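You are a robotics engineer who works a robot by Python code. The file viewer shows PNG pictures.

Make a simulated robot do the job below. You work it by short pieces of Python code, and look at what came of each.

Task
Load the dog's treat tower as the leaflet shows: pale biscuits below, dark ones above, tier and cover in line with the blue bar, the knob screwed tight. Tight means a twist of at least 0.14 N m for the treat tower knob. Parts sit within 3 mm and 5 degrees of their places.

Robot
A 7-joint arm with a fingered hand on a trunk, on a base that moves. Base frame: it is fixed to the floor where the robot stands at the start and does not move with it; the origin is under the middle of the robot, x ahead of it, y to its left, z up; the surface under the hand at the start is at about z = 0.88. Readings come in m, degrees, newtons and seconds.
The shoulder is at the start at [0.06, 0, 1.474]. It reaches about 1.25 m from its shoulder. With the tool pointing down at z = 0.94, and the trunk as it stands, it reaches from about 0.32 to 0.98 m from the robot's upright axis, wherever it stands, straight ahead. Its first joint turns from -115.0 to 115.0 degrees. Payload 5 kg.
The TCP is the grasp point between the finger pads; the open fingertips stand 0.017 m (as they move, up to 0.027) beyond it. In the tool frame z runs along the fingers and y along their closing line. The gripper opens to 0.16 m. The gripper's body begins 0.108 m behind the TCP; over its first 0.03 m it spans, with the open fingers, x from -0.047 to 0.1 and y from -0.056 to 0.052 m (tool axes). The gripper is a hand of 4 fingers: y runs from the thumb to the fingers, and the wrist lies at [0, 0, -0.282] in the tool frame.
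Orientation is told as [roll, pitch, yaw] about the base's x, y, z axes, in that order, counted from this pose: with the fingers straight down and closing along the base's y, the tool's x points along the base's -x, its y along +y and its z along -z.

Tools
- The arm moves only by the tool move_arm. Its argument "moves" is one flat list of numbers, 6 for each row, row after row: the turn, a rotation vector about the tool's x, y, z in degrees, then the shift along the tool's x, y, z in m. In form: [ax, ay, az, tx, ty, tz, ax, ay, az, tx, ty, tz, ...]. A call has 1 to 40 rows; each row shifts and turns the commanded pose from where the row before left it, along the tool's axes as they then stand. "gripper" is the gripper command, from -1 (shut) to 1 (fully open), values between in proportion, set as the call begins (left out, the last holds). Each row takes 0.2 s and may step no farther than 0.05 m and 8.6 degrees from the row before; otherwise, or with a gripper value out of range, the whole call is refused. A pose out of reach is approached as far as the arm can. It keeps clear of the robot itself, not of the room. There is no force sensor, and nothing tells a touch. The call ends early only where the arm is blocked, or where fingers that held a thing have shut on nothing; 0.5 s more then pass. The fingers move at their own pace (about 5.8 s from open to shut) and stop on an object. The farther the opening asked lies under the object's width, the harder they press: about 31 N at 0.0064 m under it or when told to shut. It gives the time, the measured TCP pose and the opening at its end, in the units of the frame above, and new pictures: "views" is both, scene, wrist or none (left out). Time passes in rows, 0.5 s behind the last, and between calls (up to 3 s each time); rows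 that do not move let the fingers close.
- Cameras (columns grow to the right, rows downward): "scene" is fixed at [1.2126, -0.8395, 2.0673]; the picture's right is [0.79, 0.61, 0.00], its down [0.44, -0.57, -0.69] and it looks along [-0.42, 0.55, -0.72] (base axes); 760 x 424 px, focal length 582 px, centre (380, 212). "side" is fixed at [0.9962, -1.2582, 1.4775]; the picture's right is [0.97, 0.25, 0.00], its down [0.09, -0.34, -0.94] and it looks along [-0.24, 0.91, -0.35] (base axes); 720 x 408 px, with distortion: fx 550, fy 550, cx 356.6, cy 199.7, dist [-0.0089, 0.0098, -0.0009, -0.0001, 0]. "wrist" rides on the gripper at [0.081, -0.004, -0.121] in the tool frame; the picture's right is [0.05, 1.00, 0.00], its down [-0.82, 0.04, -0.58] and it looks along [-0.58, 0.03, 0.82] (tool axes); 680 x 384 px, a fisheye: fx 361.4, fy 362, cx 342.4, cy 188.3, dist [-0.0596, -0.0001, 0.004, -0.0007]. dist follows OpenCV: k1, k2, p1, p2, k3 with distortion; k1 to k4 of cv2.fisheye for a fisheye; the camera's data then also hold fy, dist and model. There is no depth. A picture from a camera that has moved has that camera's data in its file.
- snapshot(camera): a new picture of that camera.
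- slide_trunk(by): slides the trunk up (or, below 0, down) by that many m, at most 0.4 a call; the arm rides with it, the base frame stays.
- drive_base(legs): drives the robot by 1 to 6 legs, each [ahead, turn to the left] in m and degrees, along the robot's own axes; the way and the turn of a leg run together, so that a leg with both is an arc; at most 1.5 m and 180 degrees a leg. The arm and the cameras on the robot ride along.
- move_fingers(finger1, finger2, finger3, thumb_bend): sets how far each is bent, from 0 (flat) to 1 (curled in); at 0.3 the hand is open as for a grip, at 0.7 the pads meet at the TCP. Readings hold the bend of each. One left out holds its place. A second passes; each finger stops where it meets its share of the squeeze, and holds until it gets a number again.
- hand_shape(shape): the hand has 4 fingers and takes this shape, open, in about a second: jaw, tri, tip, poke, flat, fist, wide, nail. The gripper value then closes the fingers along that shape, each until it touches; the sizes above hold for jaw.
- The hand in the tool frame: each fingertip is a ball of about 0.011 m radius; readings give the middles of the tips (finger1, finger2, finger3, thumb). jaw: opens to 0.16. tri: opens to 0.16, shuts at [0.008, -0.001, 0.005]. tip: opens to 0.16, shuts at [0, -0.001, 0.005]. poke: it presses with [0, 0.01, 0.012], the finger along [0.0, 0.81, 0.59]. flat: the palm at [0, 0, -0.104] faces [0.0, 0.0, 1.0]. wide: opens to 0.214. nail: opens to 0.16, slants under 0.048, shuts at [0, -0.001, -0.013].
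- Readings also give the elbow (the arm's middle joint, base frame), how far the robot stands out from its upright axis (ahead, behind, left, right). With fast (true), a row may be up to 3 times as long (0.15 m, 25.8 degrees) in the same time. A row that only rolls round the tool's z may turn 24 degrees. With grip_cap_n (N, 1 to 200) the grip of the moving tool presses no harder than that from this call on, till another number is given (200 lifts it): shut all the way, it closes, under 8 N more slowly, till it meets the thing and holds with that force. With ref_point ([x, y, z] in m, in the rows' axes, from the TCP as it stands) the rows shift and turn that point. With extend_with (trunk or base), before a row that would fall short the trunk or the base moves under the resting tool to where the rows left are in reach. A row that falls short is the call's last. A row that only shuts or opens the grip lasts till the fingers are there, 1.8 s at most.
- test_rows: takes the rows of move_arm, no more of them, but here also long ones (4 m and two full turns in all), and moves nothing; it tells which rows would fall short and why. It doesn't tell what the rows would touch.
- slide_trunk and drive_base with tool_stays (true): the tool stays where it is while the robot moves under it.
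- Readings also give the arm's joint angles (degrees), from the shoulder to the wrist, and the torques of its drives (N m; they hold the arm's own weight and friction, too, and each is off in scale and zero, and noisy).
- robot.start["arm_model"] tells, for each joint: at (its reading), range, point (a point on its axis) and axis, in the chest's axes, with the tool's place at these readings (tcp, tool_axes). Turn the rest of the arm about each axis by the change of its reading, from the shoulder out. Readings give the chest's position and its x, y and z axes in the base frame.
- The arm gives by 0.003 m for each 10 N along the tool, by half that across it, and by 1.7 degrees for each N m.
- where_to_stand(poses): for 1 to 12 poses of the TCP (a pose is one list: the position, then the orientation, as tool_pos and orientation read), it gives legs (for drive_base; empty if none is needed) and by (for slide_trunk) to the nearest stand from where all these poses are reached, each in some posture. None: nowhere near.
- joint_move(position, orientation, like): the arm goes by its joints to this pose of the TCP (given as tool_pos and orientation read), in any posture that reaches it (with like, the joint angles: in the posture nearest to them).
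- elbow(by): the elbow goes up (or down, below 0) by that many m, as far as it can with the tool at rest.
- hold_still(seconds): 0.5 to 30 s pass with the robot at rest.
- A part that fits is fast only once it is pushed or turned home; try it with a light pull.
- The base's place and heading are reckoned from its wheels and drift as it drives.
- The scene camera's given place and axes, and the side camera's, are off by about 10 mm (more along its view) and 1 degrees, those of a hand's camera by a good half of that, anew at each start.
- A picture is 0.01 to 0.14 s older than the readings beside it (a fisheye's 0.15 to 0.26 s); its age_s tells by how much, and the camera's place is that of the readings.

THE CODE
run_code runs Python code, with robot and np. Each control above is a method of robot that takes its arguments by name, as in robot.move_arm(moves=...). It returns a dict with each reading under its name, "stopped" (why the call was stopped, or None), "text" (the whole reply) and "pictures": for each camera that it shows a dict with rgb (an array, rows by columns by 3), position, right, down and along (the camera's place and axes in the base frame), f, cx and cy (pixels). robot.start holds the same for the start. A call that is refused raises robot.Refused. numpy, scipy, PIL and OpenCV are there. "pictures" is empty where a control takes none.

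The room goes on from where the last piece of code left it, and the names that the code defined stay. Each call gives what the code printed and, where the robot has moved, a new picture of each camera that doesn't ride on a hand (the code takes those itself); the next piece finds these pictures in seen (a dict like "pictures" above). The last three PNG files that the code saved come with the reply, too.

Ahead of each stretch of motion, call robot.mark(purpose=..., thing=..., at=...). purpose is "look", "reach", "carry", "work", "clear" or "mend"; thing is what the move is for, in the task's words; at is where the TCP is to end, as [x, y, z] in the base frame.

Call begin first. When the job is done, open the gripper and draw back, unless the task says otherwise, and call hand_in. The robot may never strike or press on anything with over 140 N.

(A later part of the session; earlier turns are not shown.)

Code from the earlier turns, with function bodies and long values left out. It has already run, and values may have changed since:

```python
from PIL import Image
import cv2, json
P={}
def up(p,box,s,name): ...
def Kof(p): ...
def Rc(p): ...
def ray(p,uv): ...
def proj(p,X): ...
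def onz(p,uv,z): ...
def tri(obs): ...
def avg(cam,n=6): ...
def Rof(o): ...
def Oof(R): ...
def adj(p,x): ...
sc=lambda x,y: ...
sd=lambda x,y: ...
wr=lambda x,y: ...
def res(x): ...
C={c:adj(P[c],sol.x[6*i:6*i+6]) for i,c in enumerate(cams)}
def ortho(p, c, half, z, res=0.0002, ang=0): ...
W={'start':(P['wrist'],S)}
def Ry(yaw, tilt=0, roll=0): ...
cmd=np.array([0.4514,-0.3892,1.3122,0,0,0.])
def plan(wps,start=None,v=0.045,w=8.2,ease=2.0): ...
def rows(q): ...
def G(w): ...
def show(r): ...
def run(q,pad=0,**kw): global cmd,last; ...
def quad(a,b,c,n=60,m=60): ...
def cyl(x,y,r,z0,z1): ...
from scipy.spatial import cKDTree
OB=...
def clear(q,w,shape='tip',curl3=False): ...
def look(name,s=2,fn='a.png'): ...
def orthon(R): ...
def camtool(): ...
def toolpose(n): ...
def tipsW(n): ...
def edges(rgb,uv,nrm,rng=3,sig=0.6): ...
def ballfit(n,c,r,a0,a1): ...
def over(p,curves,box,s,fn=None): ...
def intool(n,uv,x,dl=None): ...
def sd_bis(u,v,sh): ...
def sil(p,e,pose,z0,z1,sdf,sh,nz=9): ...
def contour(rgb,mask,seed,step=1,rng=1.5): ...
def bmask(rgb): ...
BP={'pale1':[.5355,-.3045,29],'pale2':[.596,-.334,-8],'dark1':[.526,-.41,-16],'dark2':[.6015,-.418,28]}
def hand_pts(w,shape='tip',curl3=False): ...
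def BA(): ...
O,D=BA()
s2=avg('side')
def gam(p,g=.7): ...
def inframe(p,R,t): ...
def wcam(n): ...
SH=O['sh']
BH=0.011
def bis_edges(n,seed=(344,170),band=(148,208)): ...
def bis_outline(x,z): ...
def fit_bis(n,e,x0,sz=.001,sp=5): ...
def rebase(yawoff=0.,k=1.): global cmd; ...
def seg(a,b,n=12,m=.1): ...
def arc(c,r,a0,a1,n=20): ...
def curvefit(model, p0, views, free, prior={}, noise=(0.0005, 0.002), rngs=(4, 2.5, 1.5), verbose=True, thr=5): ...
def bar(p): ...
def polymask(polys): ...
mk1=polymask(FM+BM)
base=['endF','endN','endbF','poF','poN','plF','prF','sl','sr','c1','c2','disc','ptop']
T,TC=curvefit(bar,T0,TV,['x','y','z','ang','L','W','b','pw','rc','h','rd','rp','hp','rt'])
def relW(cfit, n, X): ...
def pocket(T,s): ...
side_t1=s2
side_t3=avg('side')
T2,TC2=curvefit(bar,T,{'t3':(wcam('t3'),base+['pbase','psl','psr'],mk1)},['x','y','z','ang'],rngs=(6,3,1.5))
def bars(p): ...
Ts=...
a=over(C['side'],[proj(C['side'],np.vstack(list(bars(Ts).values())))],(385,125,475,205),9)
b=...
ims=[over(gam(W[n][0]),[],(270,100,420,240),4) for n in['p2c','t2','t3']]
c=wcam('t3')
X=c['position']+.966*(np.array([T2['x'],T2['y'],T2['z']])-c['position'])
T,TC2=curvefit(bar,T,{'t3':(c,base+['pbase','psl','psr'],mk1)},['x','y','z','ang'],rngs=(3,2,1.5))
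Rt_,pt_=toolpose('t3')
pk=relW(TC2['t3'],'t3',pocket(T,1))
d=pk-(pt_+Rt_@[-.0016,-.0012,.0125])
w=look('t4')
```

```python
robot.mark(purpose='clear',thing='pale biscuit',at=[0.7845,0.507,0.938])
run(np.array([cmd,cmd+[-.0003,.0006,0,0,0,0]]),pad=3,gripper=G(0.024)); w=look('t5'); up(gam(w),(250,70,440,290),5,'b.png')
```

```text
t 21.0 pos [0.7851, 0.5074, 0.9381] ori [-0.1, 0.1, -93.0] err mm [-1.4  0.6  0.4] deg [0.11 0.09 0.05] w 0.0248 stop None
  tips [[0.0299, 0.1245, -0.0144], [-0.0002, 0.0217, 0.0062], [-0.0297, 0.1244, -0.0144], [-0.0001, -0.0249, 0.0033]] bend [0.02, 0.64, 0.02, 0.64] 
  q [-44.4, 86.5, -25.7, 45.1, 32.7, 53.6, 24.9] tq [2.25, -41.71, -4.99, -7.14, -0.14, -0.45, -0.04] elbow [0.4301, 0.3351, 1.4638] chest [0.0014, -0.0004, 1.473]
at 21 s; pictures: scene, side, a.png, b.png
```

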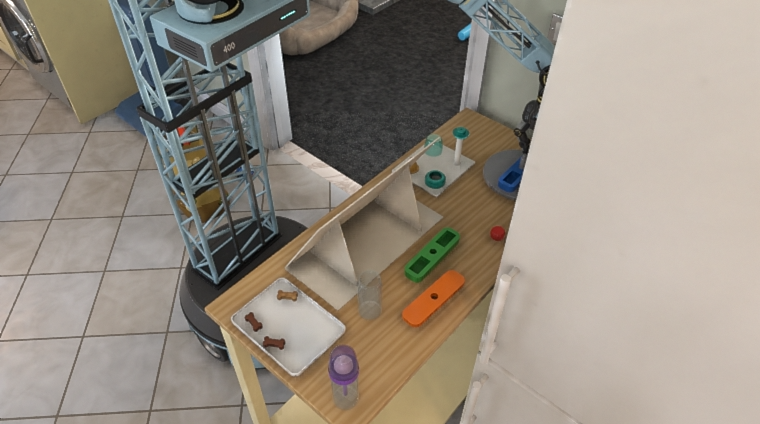

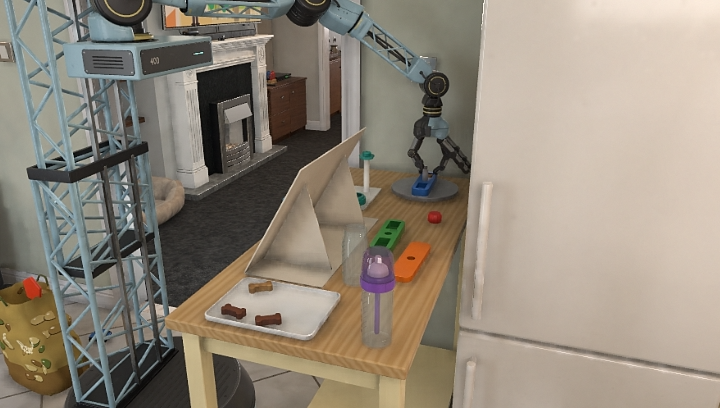

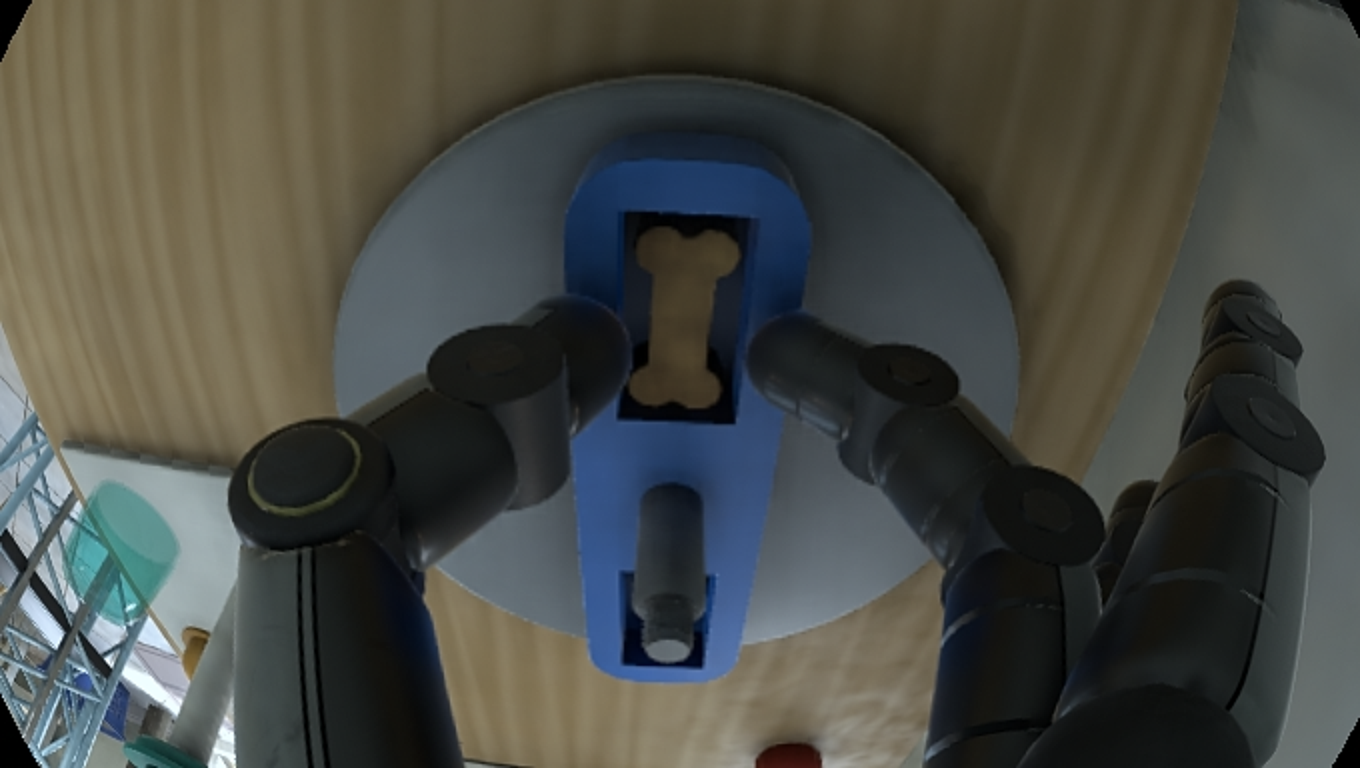

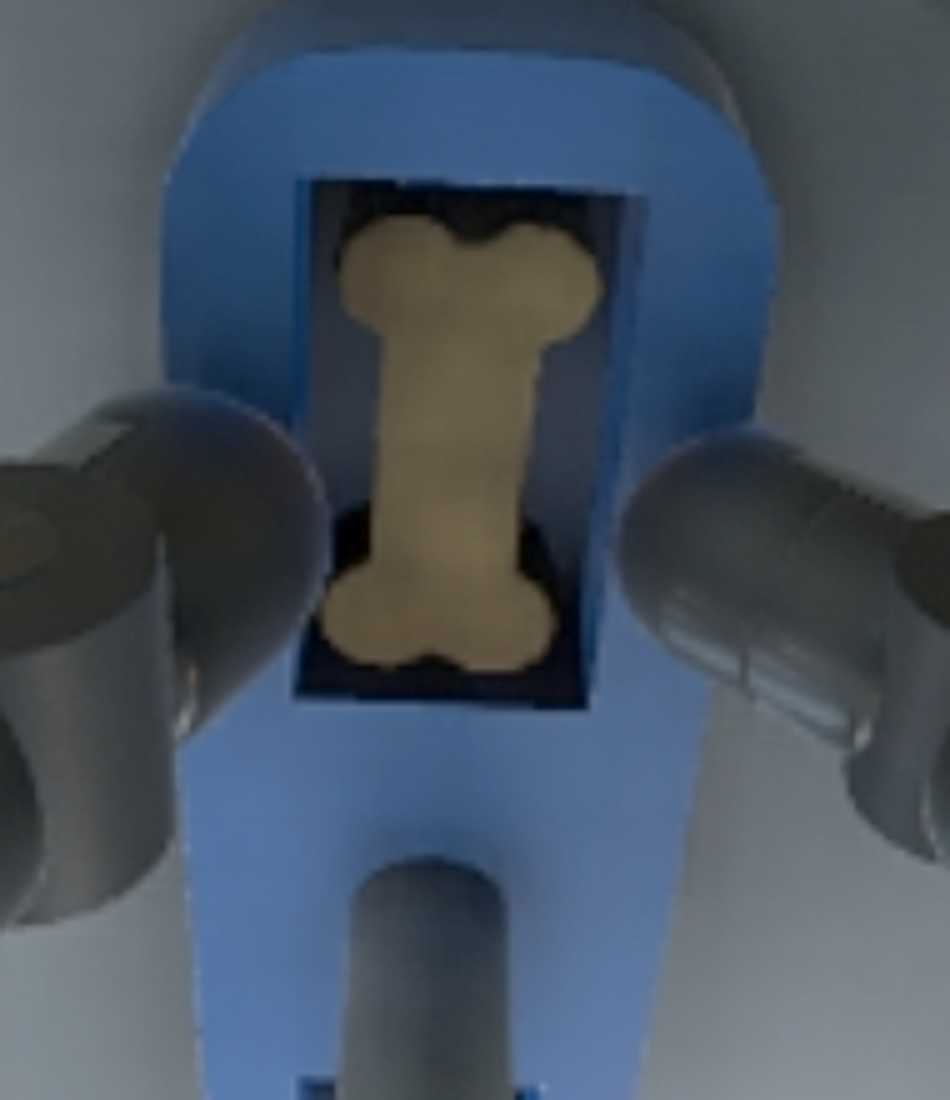

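```python
LF=O['P']; OB['leaflet']=quad(LF['leafTR'],LF['leafTL'],LF['leafBR'],120,100); OT={k:cKDTree(v) for k,v in OB.items()}; print(LF['leafTR'],LF['leafBR'])
for yaw in(-148,-158,-168):
    for t in(20,25,30,35,40):
        print(yaw,t,[clear([np.array([.5342,-.2995,.9025,yaw,t,ro])],.022,curl3=True).get('leaflet') for ro in(0,5)])
ims=[ortho(D[n],(0.56,-0.352),(0.085,.105),z,0.0003)[0] for z in(.892,) for n in('start','p2','p2c','side')]
Image.fromarray(np.vstack([np.hstack(ims[:2]),np.hstack(ims[2:])])).save('a.png')
up(P['side'],(195,265,350,350),9,'b.png')
```

```text
[ 0.6155 -0.2518  1.1446] [ 0.4665 -0.2365  0.8823]
-148 20 [(0.007, 0, (0.0, -0.059, -0.047)), (0.012, 0, (0.0, -0.059, -0.047))]
-148 25 [(0.01, 0, (0.0, -0.052, -0.036)), (0.014, 0, (0.0, -0.052, -0.036))]
-148 30 [(0.012, 0, (0.0, -0.052, -0.036)), (0.016, 0, (0.0, -0.052, -0.036))]
-148 35 [(0.013, 0, (0.0, -0.052, -0.036)), (0.018, 0, (0.0, -0.052, -0.036))]
-148 40 [(0.015, 0, (0.0, -0.052, -0.036)), (0.02, 0, (0.0, -0.052, -0.036))]
-158 20 [(-0.003, 0, (0.0, -0.059, -0.047)), (0.002, 0, (0.0, -0.059, -0.047))]
-158 25 [(-0.0, 0, (0.0, -0.059, -0.047)), (0.005, 0, (0.0, -0.059, -0.047))]
-158 30 [(0.002, 0, (0.0, -0.059, -0.047)), (0.007, 0, (0.0, -0.059, -0.047))]
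-158 35 [(0.004, 0, (0.0, -0.059, -0.047)), (0.009, 0, (0.0, -0.052, -0.036))]
-158 40 [(0.006, 0, (0.0, -0.059, -0.047)), (0.011, 0, (0.0, -0.052, -0.036))]
-168 20 [(-0.009, 0, (0.0, -0.059, -0.047)), (-0.006, 0, (0.0, -0.059, -0.047))]
-168 25 [(-0.009, 0, (0.0, -0.059, -0.047)), (-0.004, 0, (0.0, -0.059, -0.047))]
-168 30 [(-0.008, 0, (0.0, -0.059, -0.047)), (-0.002, 0, (0.0, -0.059, -0.047))]
-168 35 [(-0.006, 0, (0.0, -0.059, -0.047)), (-0.0, 0, (0.0, -0.059, -0.047))]
-168 40 [(-0.005, 0, (0.0, -0.059, -0.047)), (0.001, 0, (0.0, -0.059, -0.047))]
at 21 s; pictures: a.png, b.png
```

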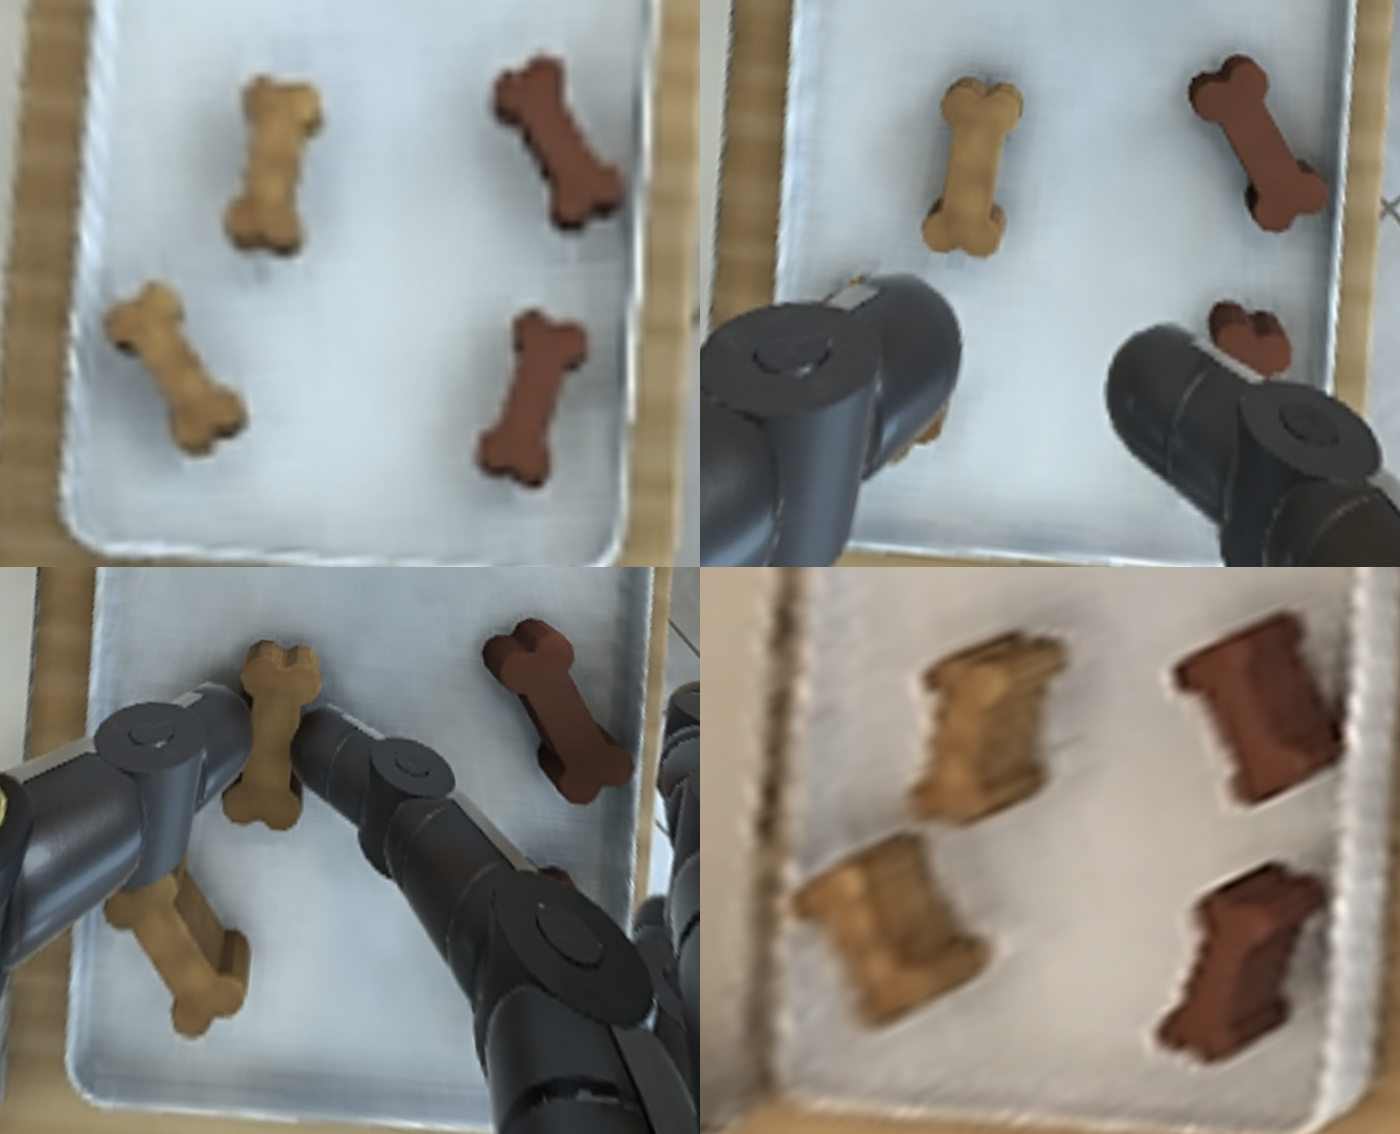

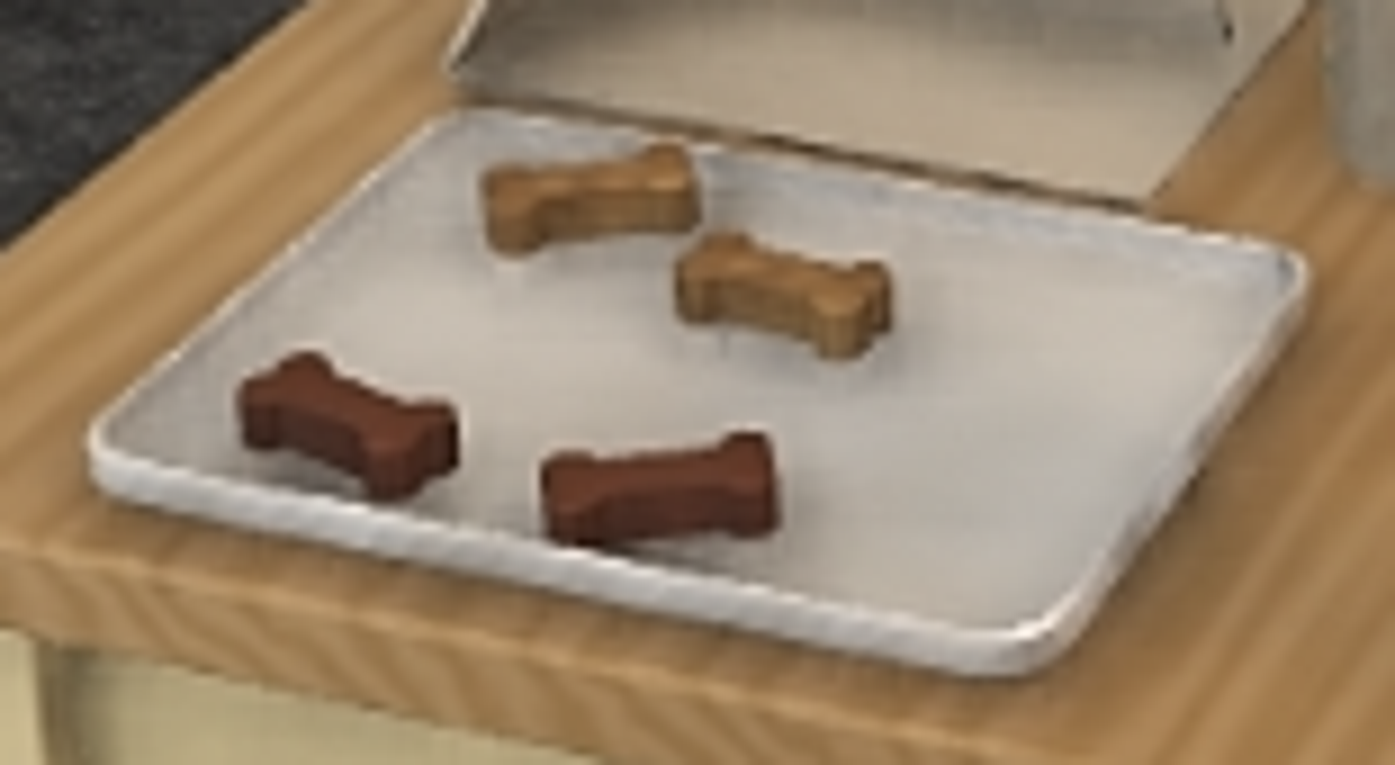

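```python
CMD_FAR=cmd.copy()
q=plan([(0.786,0.505,1.0,-93.05),(0.778,0.43,1.05,-97),(0.765,0.2,1.09,-112),(0.74,-0.19,1.12,-143,4),(0.65,-0.35,1.10,-148,14),(0.56,-0.355,1.01,-146,26,1),(0.538,-0.327,0.955,-145,28,2)])
cl=clear(q,.025); print(len(q),cl); tr=robot.test_rows(moves=rows(q))['text']; print(tr)
print(clear(plan([(.532,-.302,.92,-145,28,2),(.532,-.302,.902,-145,28,2)],start=q[-1],v=.01),.025,curl3=True))
if min(v[0] for v in cl.values())>.015 and 'every row' in tr:
    robot.mark(purpose='reach',thing='pale biscuit',at=[0.532,-0.302,0.902])
    run(q)
    last=robot.move_fingers(finger3=1.0); show(last)
    look('p1'); up(avg('side'),(170,130,370,350),5,'b.png')
```

```text
30 {'leaflet': (0.03, 22, (0.0, -0.06, -0.047)), 'bottle': (0.05, 22, (0.03, 0.124, -0.014)), 'fridge': (0.06, 11, (0.03, 0.124, -0.014)), 'wall': (0.035, 1, (0.086, -0.004, -0.128))}
every row is in reach
fingertips at the last pose, as now bent (base frame): [[0.629, -0.417, 0.979], [0.555, -0.344, 0.95], [0.586, -0.448, 0.951], [0.526, -0.307, 0.953]]
{'leaflet': (0.017, 9, (0.0, -0.053, -0.036))}
t 27.3 pos [0.54, -0.3285, 0.9562] ori [-2.1, 28.0, -144.9] err mm [ 2.  -1.5  1.2] deg [0.07 0.05 0.15] w 0.0253 stop None
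  tips [[0.029, 0.1247, -0.015], [-0.0002, 0.0217, 0.0062], [-0.0299, 0.1261, -0.0154], [-0.0001, -0.0249, 0.0033]] bend [0.01, 0.64, 0.01, 0.64] 
  q [40.7, 63.8, -7.7, 110.5, 87.1, 34.8, -74.7] tq [2.86, -32.43, -0.95, 1.22, 0.09, 0.64, -0.25] elbow [0.4089, -0.3089, 1.6589] chest [0.0005, 0.0002, 1.4739]
t 28.5 pos [0.5401, -0.3286, 0.9562] ori [-2.0, 27.8, -145.1] err mm [ 2.1 -1.6  1.2] deg [-0.11  0.16 -0.1 ] w 0.1389 stop None
  tips [[0.029, 0.1247, -0.015], [-0.0002, 0.0217, 0.0062], [-0.0297, 0.1109, -0.0029], [-0.0001, -0.0249, 0.0033]] bend [0.01, 0.64, 0.13, 0.64] 
  q [40.7, 63.8, -7.7, 110.5, 87.0, 34.8, -74.5] tq [2.79, -32.44, -1.93, 0.84, -0.03, 0.57, -0.13] elbow [0.4089, -0.3089, 1.6589] chest [0.0008, 0.0003, 1.4739]
at 28 s; pictures: scene, side, a.png, b.png
```

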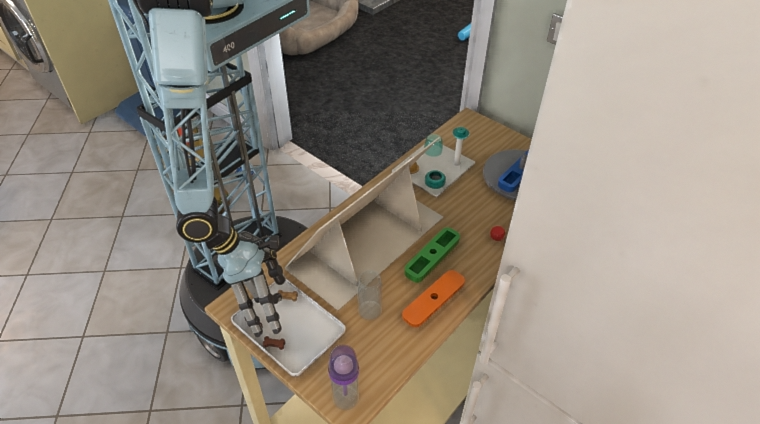

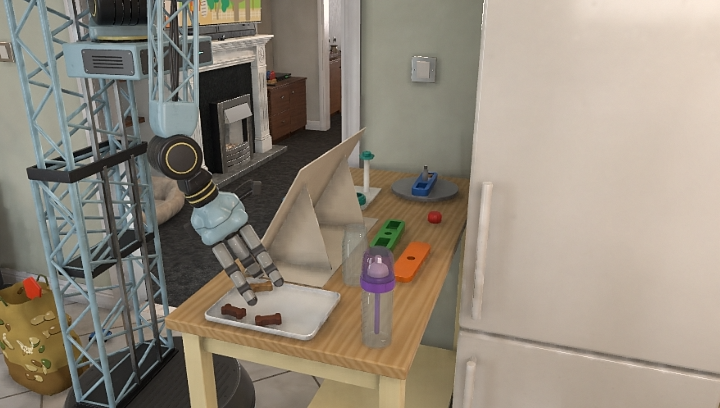

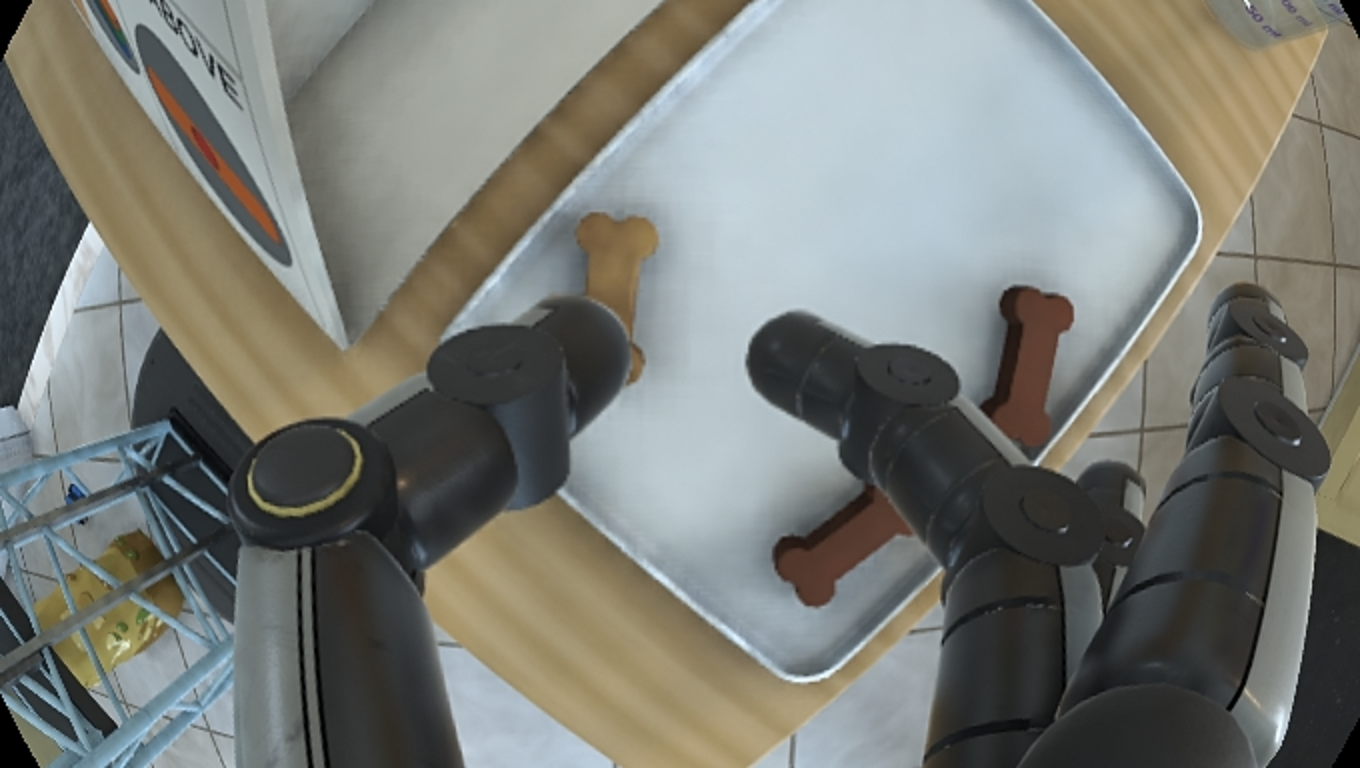

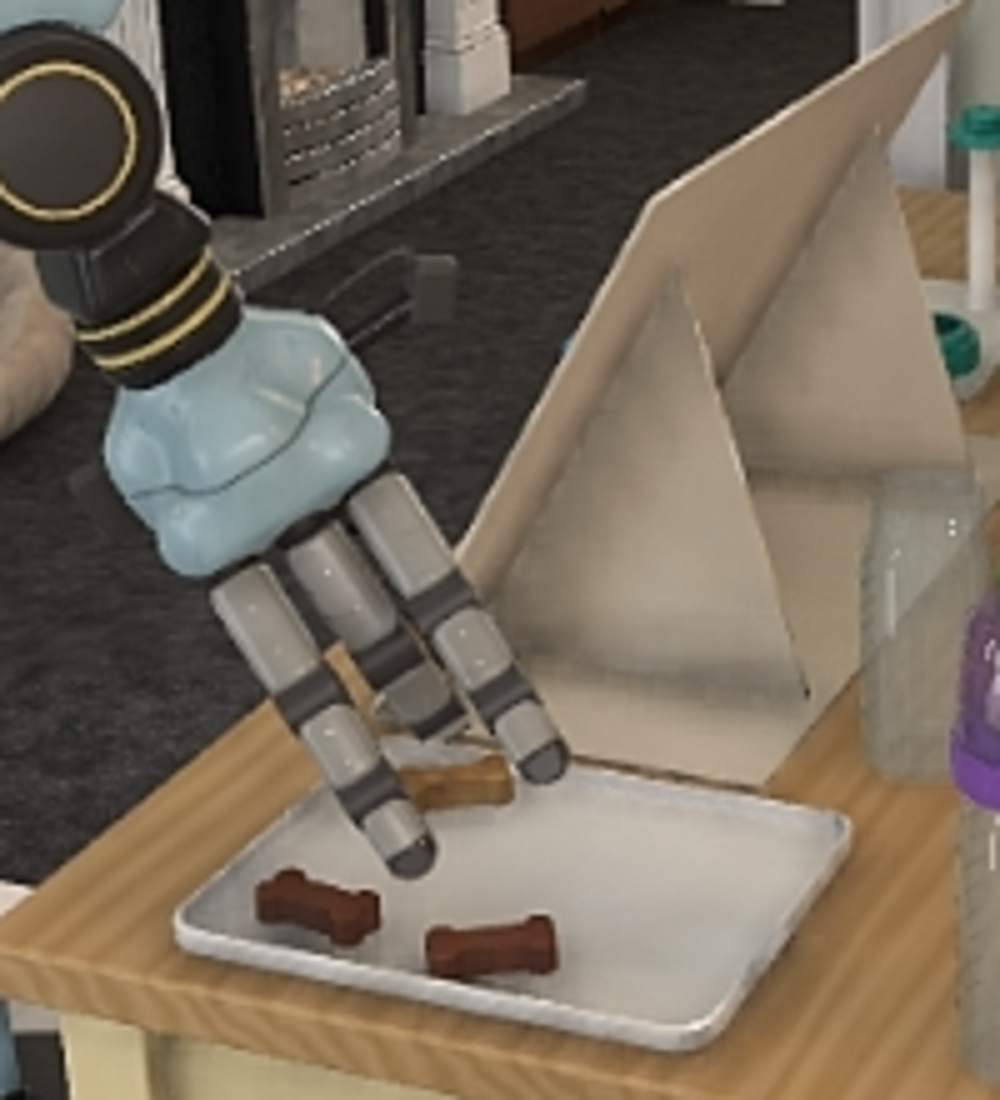

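```python
last=robot.hold_still(seconds=3); show(last)
w=look('p1b')
mkO=polymask([[(225,768),(220,440),(310,405),(420,350),(540,285),(610,290),(640,350),(620,410),(580,440),(575,495),(440,570),(470,768)],[(915,768),(930,570),(830,475),(830,440),(740,390),(745,320),(800,300),(950,345),(1110,470),(1210,275),(1280,275),(1340,450),(1300,768)]])
def bis_fit2(n,k,mk=mkO,z=.8908,sz=.002,sp=.3):
    w=W[n][0]; c=wcam(n); x0=np.array([*BP[k][:2],z,BP[k][2],0,0]); uv=proj(c,np.vstack([bis_outline(x0,BH/2),bis_outline(x0,-BH/2)]))
    reg=np.zeros((384,680),np.uint8); cv2.fillConvexPoly(reg,cv2.convexHull(uv.astype(np.int32)),1); reg=cv2.dilate(reg,np.ones((17,17)))>0
    m=bmask(w['rgb'])&reg; nn,lab=cv2.connectedComponents(m.astype(np.uint8)); E=[]
    for i in range(1,nn):
        yy,xx=np.nonzero(lab==i)
        if len(yy)>60: E.append(contour(w['rgb'],lab==i,(xx[0],yy[0])))
    e=np.vstack(E); e=e[~mk[e[:,1].round().astype(int),e[:,0].round().astype(int)]]
    e=e[np.abs(sil(c,e,BP[k],z-BH/2,z+BH/2,sd_bis,SH))<9]
    return fit_bis(n,e,x0,sz,sp)
xs=[bis_fit2('p1b',k) for k in('pale1','dark1','dark2')]; print(BP)
over(w,[proj(wcam('p1b'),bis_outline(x,BH/2)) for x in xs]+[proj(wcam('p1b'),seg(LF['leafBR'],LF['leafTR'],40,0))],(100,40,600,360),3,'b.png')
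```

```text
t 31.5 pos [0.5401, -0.3286, 0.9562] ori [-2.0, 27.8, -145.1] err mm [ 2.1 -1.6  1.2] deg [-0.11  0.16 -0.1 ] w 0.1389 stop None
  tips [[0.029, 0.1247, -0.015], [-0.0002, 0.0217, 0.0062], [-0.0296, 0.0516, 0.019], [-0.0001, -0.0249, 0.0033]] bend [0.01, 0.64, 0.46, 0.64] 
  q [40.7, 63.8, -7.7, 110.5, 87.0, 34.8, -74.5] tq [2.94, -32.47, -1.6, 1.14, -0.08, 0.63, -0.13] elbow [0.4089, -0.3089, 1.6589] chest [0.0008, 0.0003, 1.4739]
p1b biscuit [ 0.5344 -0.3022  0.8896 32.3232 -0.0044 -0.0023] rms 0.19179451854718477
p1b biscuit [  0.5228  -0.4072   0.8851 -12.8622   0.0252  -0.1218] rms 0.283857982078562
p1b biscuit [ 0.602  -0.4163  0.8892 28.5416 -0.0077  0.0015] rms 0.18414752635548343
{'pale1': [np.float64(0.5342480461943878), np.float64(-0.29947125467009045), np.float64(32.05910871772369)], 'pale2': [np.float64(0.5951432821404333), np.float64(-0.3286895933759694), np.float64(-8.74796188461789)], 'dark1': [np.float64(0.5253593686871243), np.float64(-0.40640324206513845), np.float64(-17.271039172865656)], 'dark2': [np.float64(0.602168257516819), np.float64(-0.41411661084039836), np.float64(28.53249583811623)]}
at 31 s; pictures: scene, side, a.png, b.png
```

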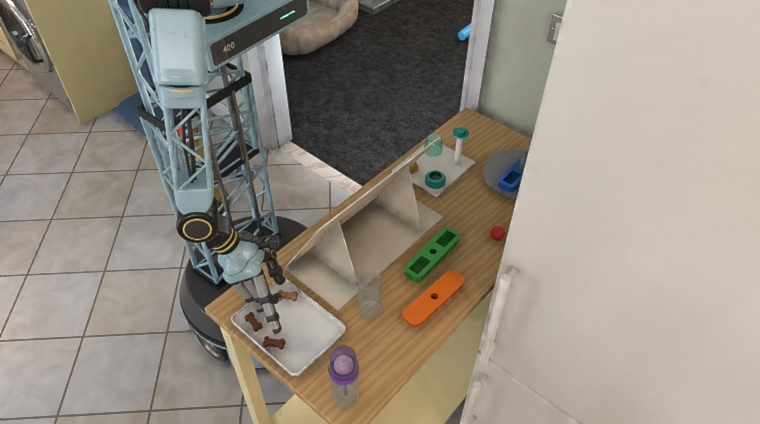

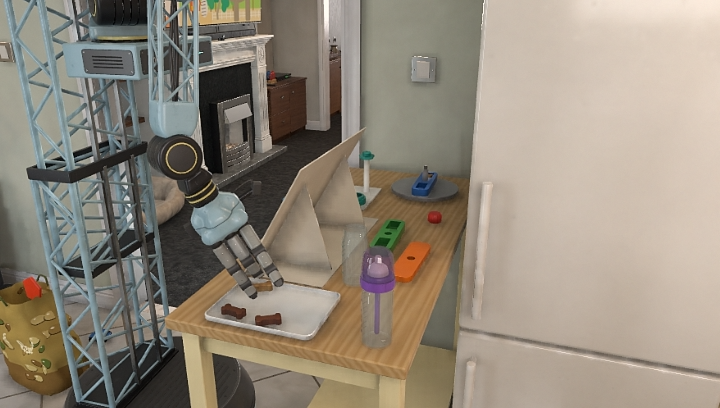

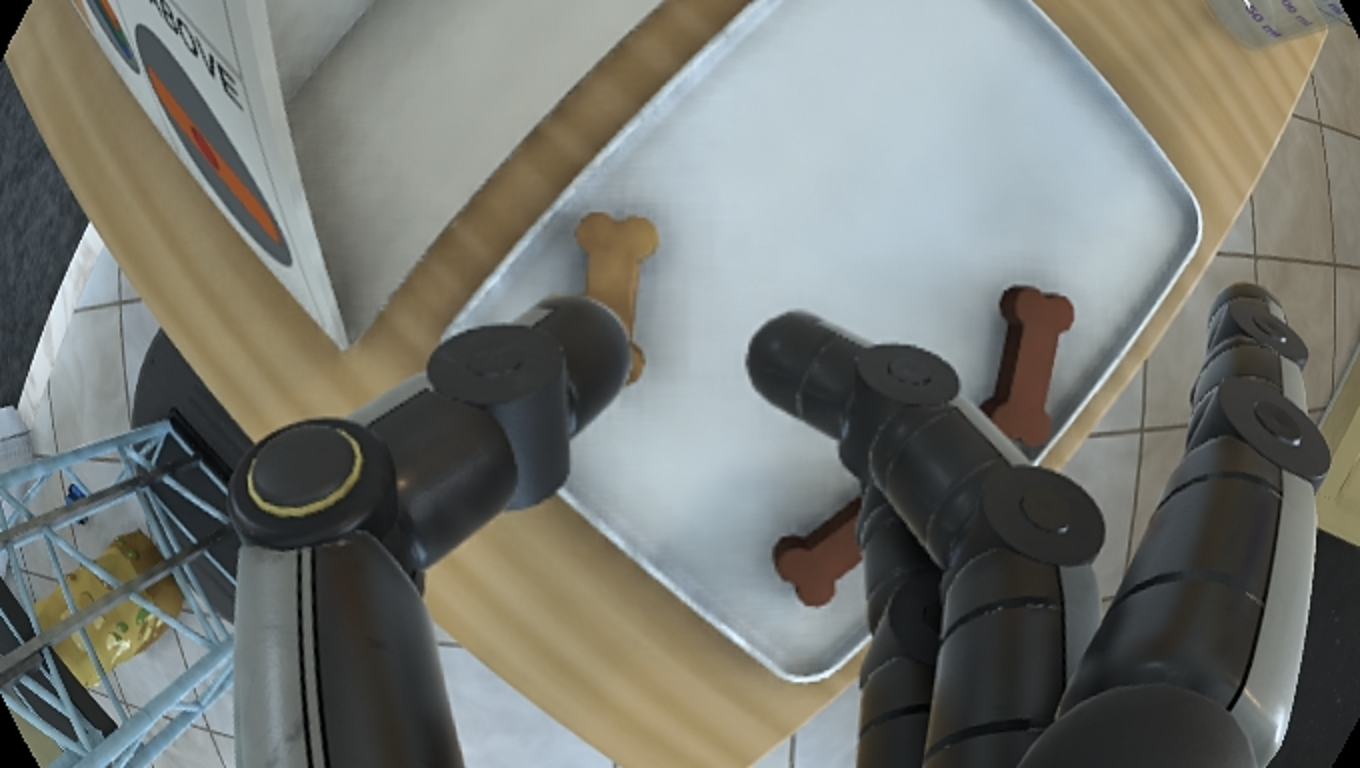

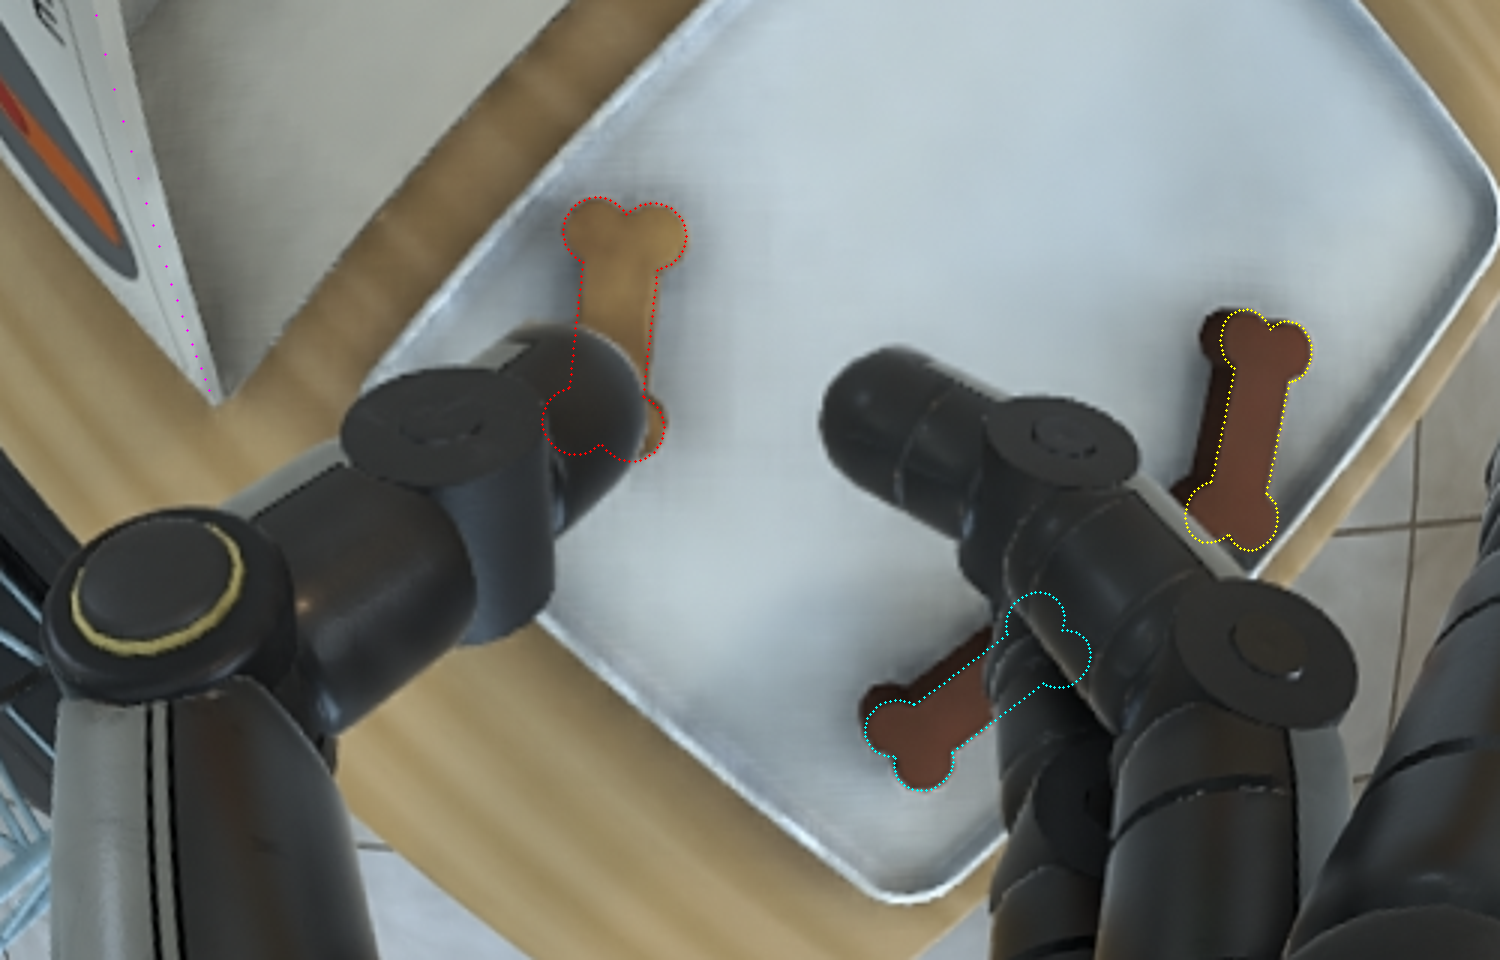

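```python
rebase()
ori=(-146.5,28,1.5); Rg=Ry(*ori); PIN=np.array([0,-.0005,.0048])
pg=np.array([.5344,-.3022,.8970])-Rg@PIN; print(pg)
q=plan([(*(pg+[.001,-.0015,.033]),*ori)],v=.0024); print(len(q),clear(q,.025,curl3=True))
run(q); w=look('p1c'); up(avg('side'),(190,200,340,350),7,'b.png')
```

```text
[ 0.5329 -0.304   0.9012]
17 {'leaflet': (0.021, 16, (0.0, -0.045, -0.026))}
t 35.2 pos [0.5327, -0.3041, 0.9344] ori [-1.5, 27.8, -146.2] err mm [-1.2  1.4  0.2] deg [-0.11  0.17  0.3 ] w 0.1389 stop None
  tips [[0.029, 0.1247, -0.015], [-0.0002, 0.0217, 0.0062], [-0.0302, 0.0051, 0.0126], [-0.0001, -0.0249, 0.0033]] bend [0.01, 0.64, 0.7, 0.64] 
  q [41.3, 65.6, -5.5, 112.6, 95.4, 32.7, -82.3] tq [2.47, -32.28, -1.39, 1.55, -0.11, 0.75, -0.08] elbow [0.4149, -0.3151, 1.6425] chest [0.0008, 0.0003, 1.4739]
at 35 s; pictures: scene, side, a.png, b.png
```

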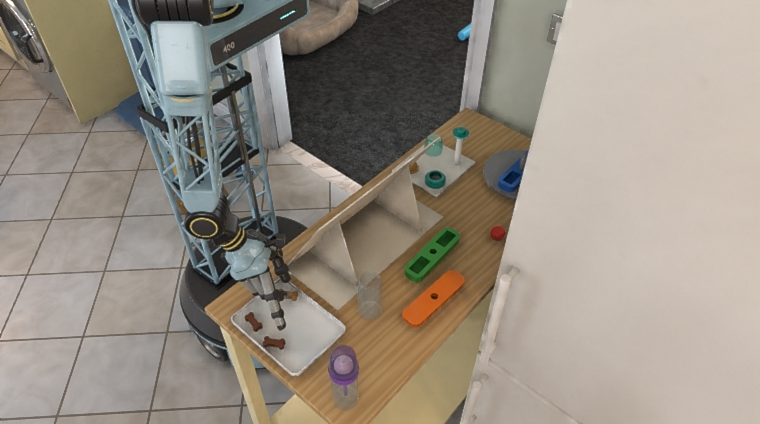

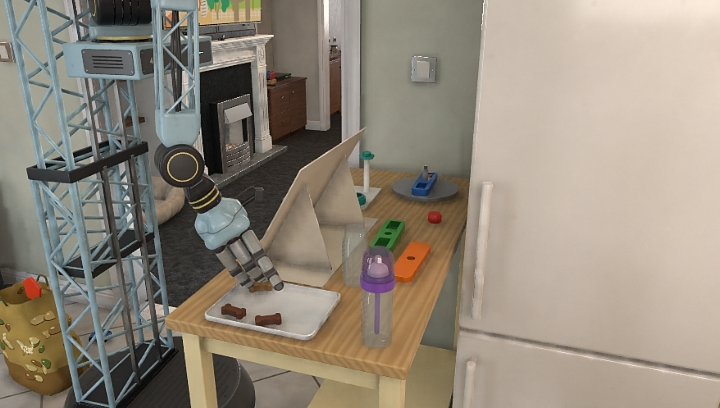

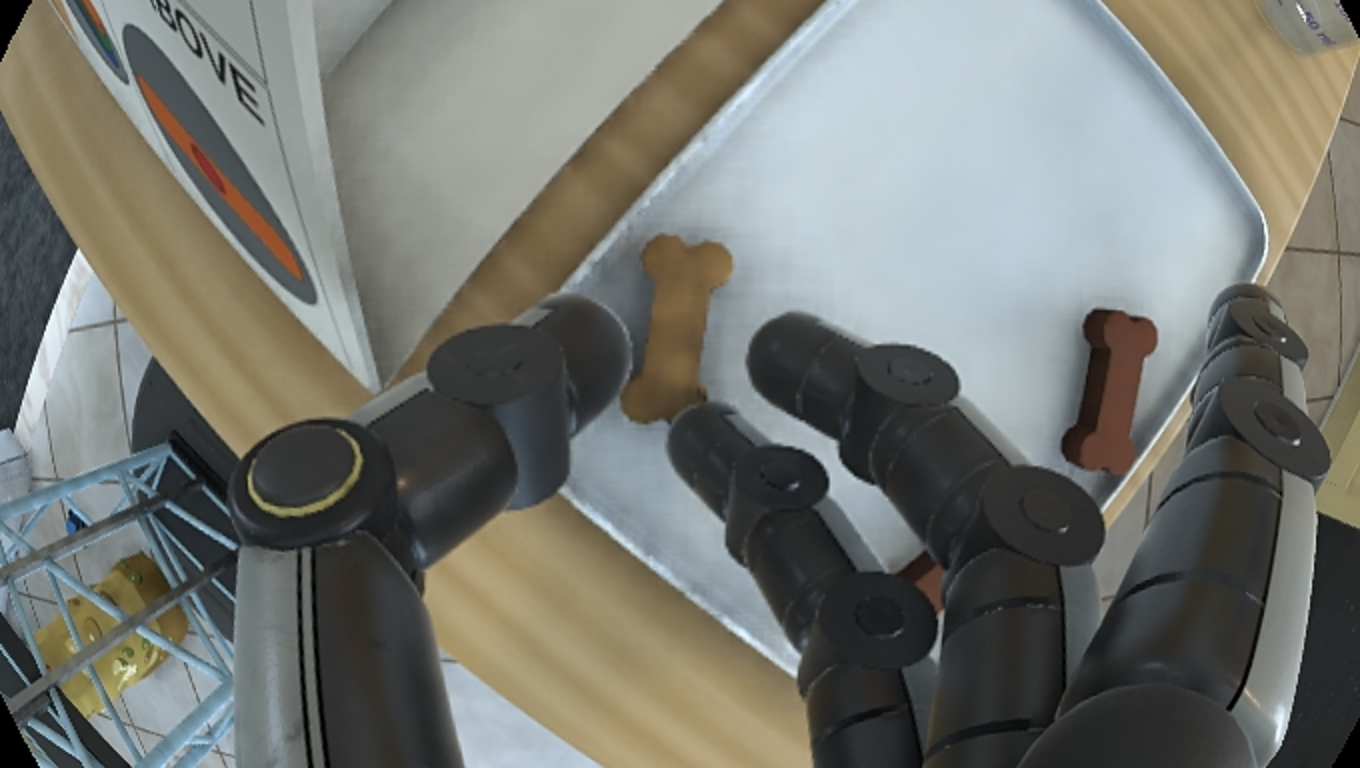

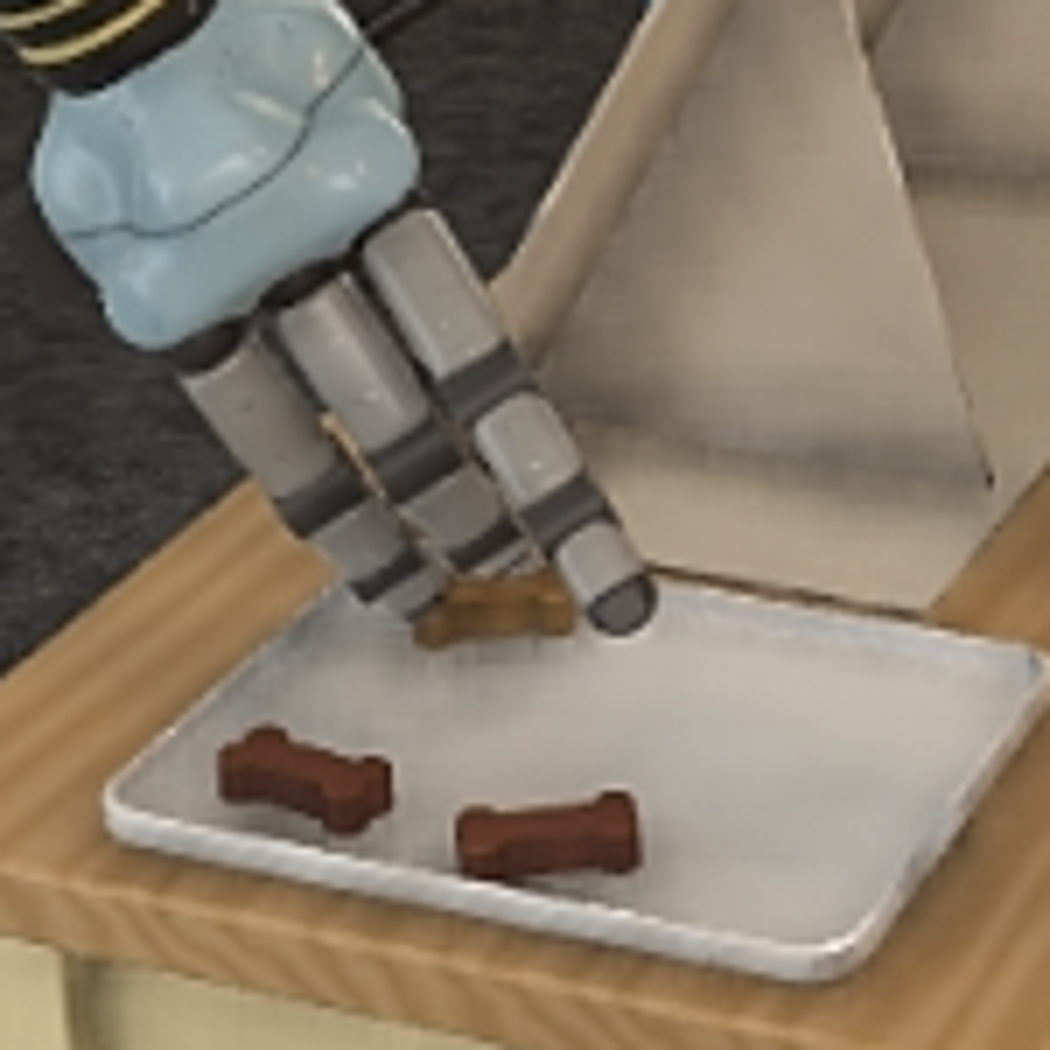

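```python
for i in range(4):
    b0=last['bend'][2]
    last=robot.hold_still(seconds=1.5); print(last['time'],last['bend'],last['fingertips'])
    if last['bend'][2]>.95 or last['bend'][2]-b0<.015: break
w=look('p1d'); up(avg('side'),(190,200,340,350),7,'b.png')
```

```text
36.7 [0.01, 0.64, 0.72, 0.64] [[0.029, 0.1247, -0.015], [-0.0002, 0.0217, 0.0062], [-0.0301, -0.0013, 0.0084], [-0.0001, -0.0249, 0.0033]]
38.2 [0.01, 0.64, 0.75, 0.64] [[0.029, 0.1247, -0.015], [-0.0002, 0.0217, 0.0062], [-0.0301, -0.007, 0.0037], [-0.0001, -0.0249, 0.0033]]
39.7 [0.01, 0.64, 0.78, 0.64] [[0.029, 0.1247, -0.015], [-0.0002, 0.0217, 0.0062], [-0.0301, -0.0105, 0.0008], [-0.0001, -0.0249, 0.0033]]
41.2 [0.01, 0.64, 0.79, 0.64] [[0.029, 0.1247, -0.015], [-0.0002, 0.0217, 0.0062], [-0.03, -0.014, -0.0041], [-0.0001, -0.0249, 0.0033]]
at 41 s; pictures: scene, side, a.png, b.png
```

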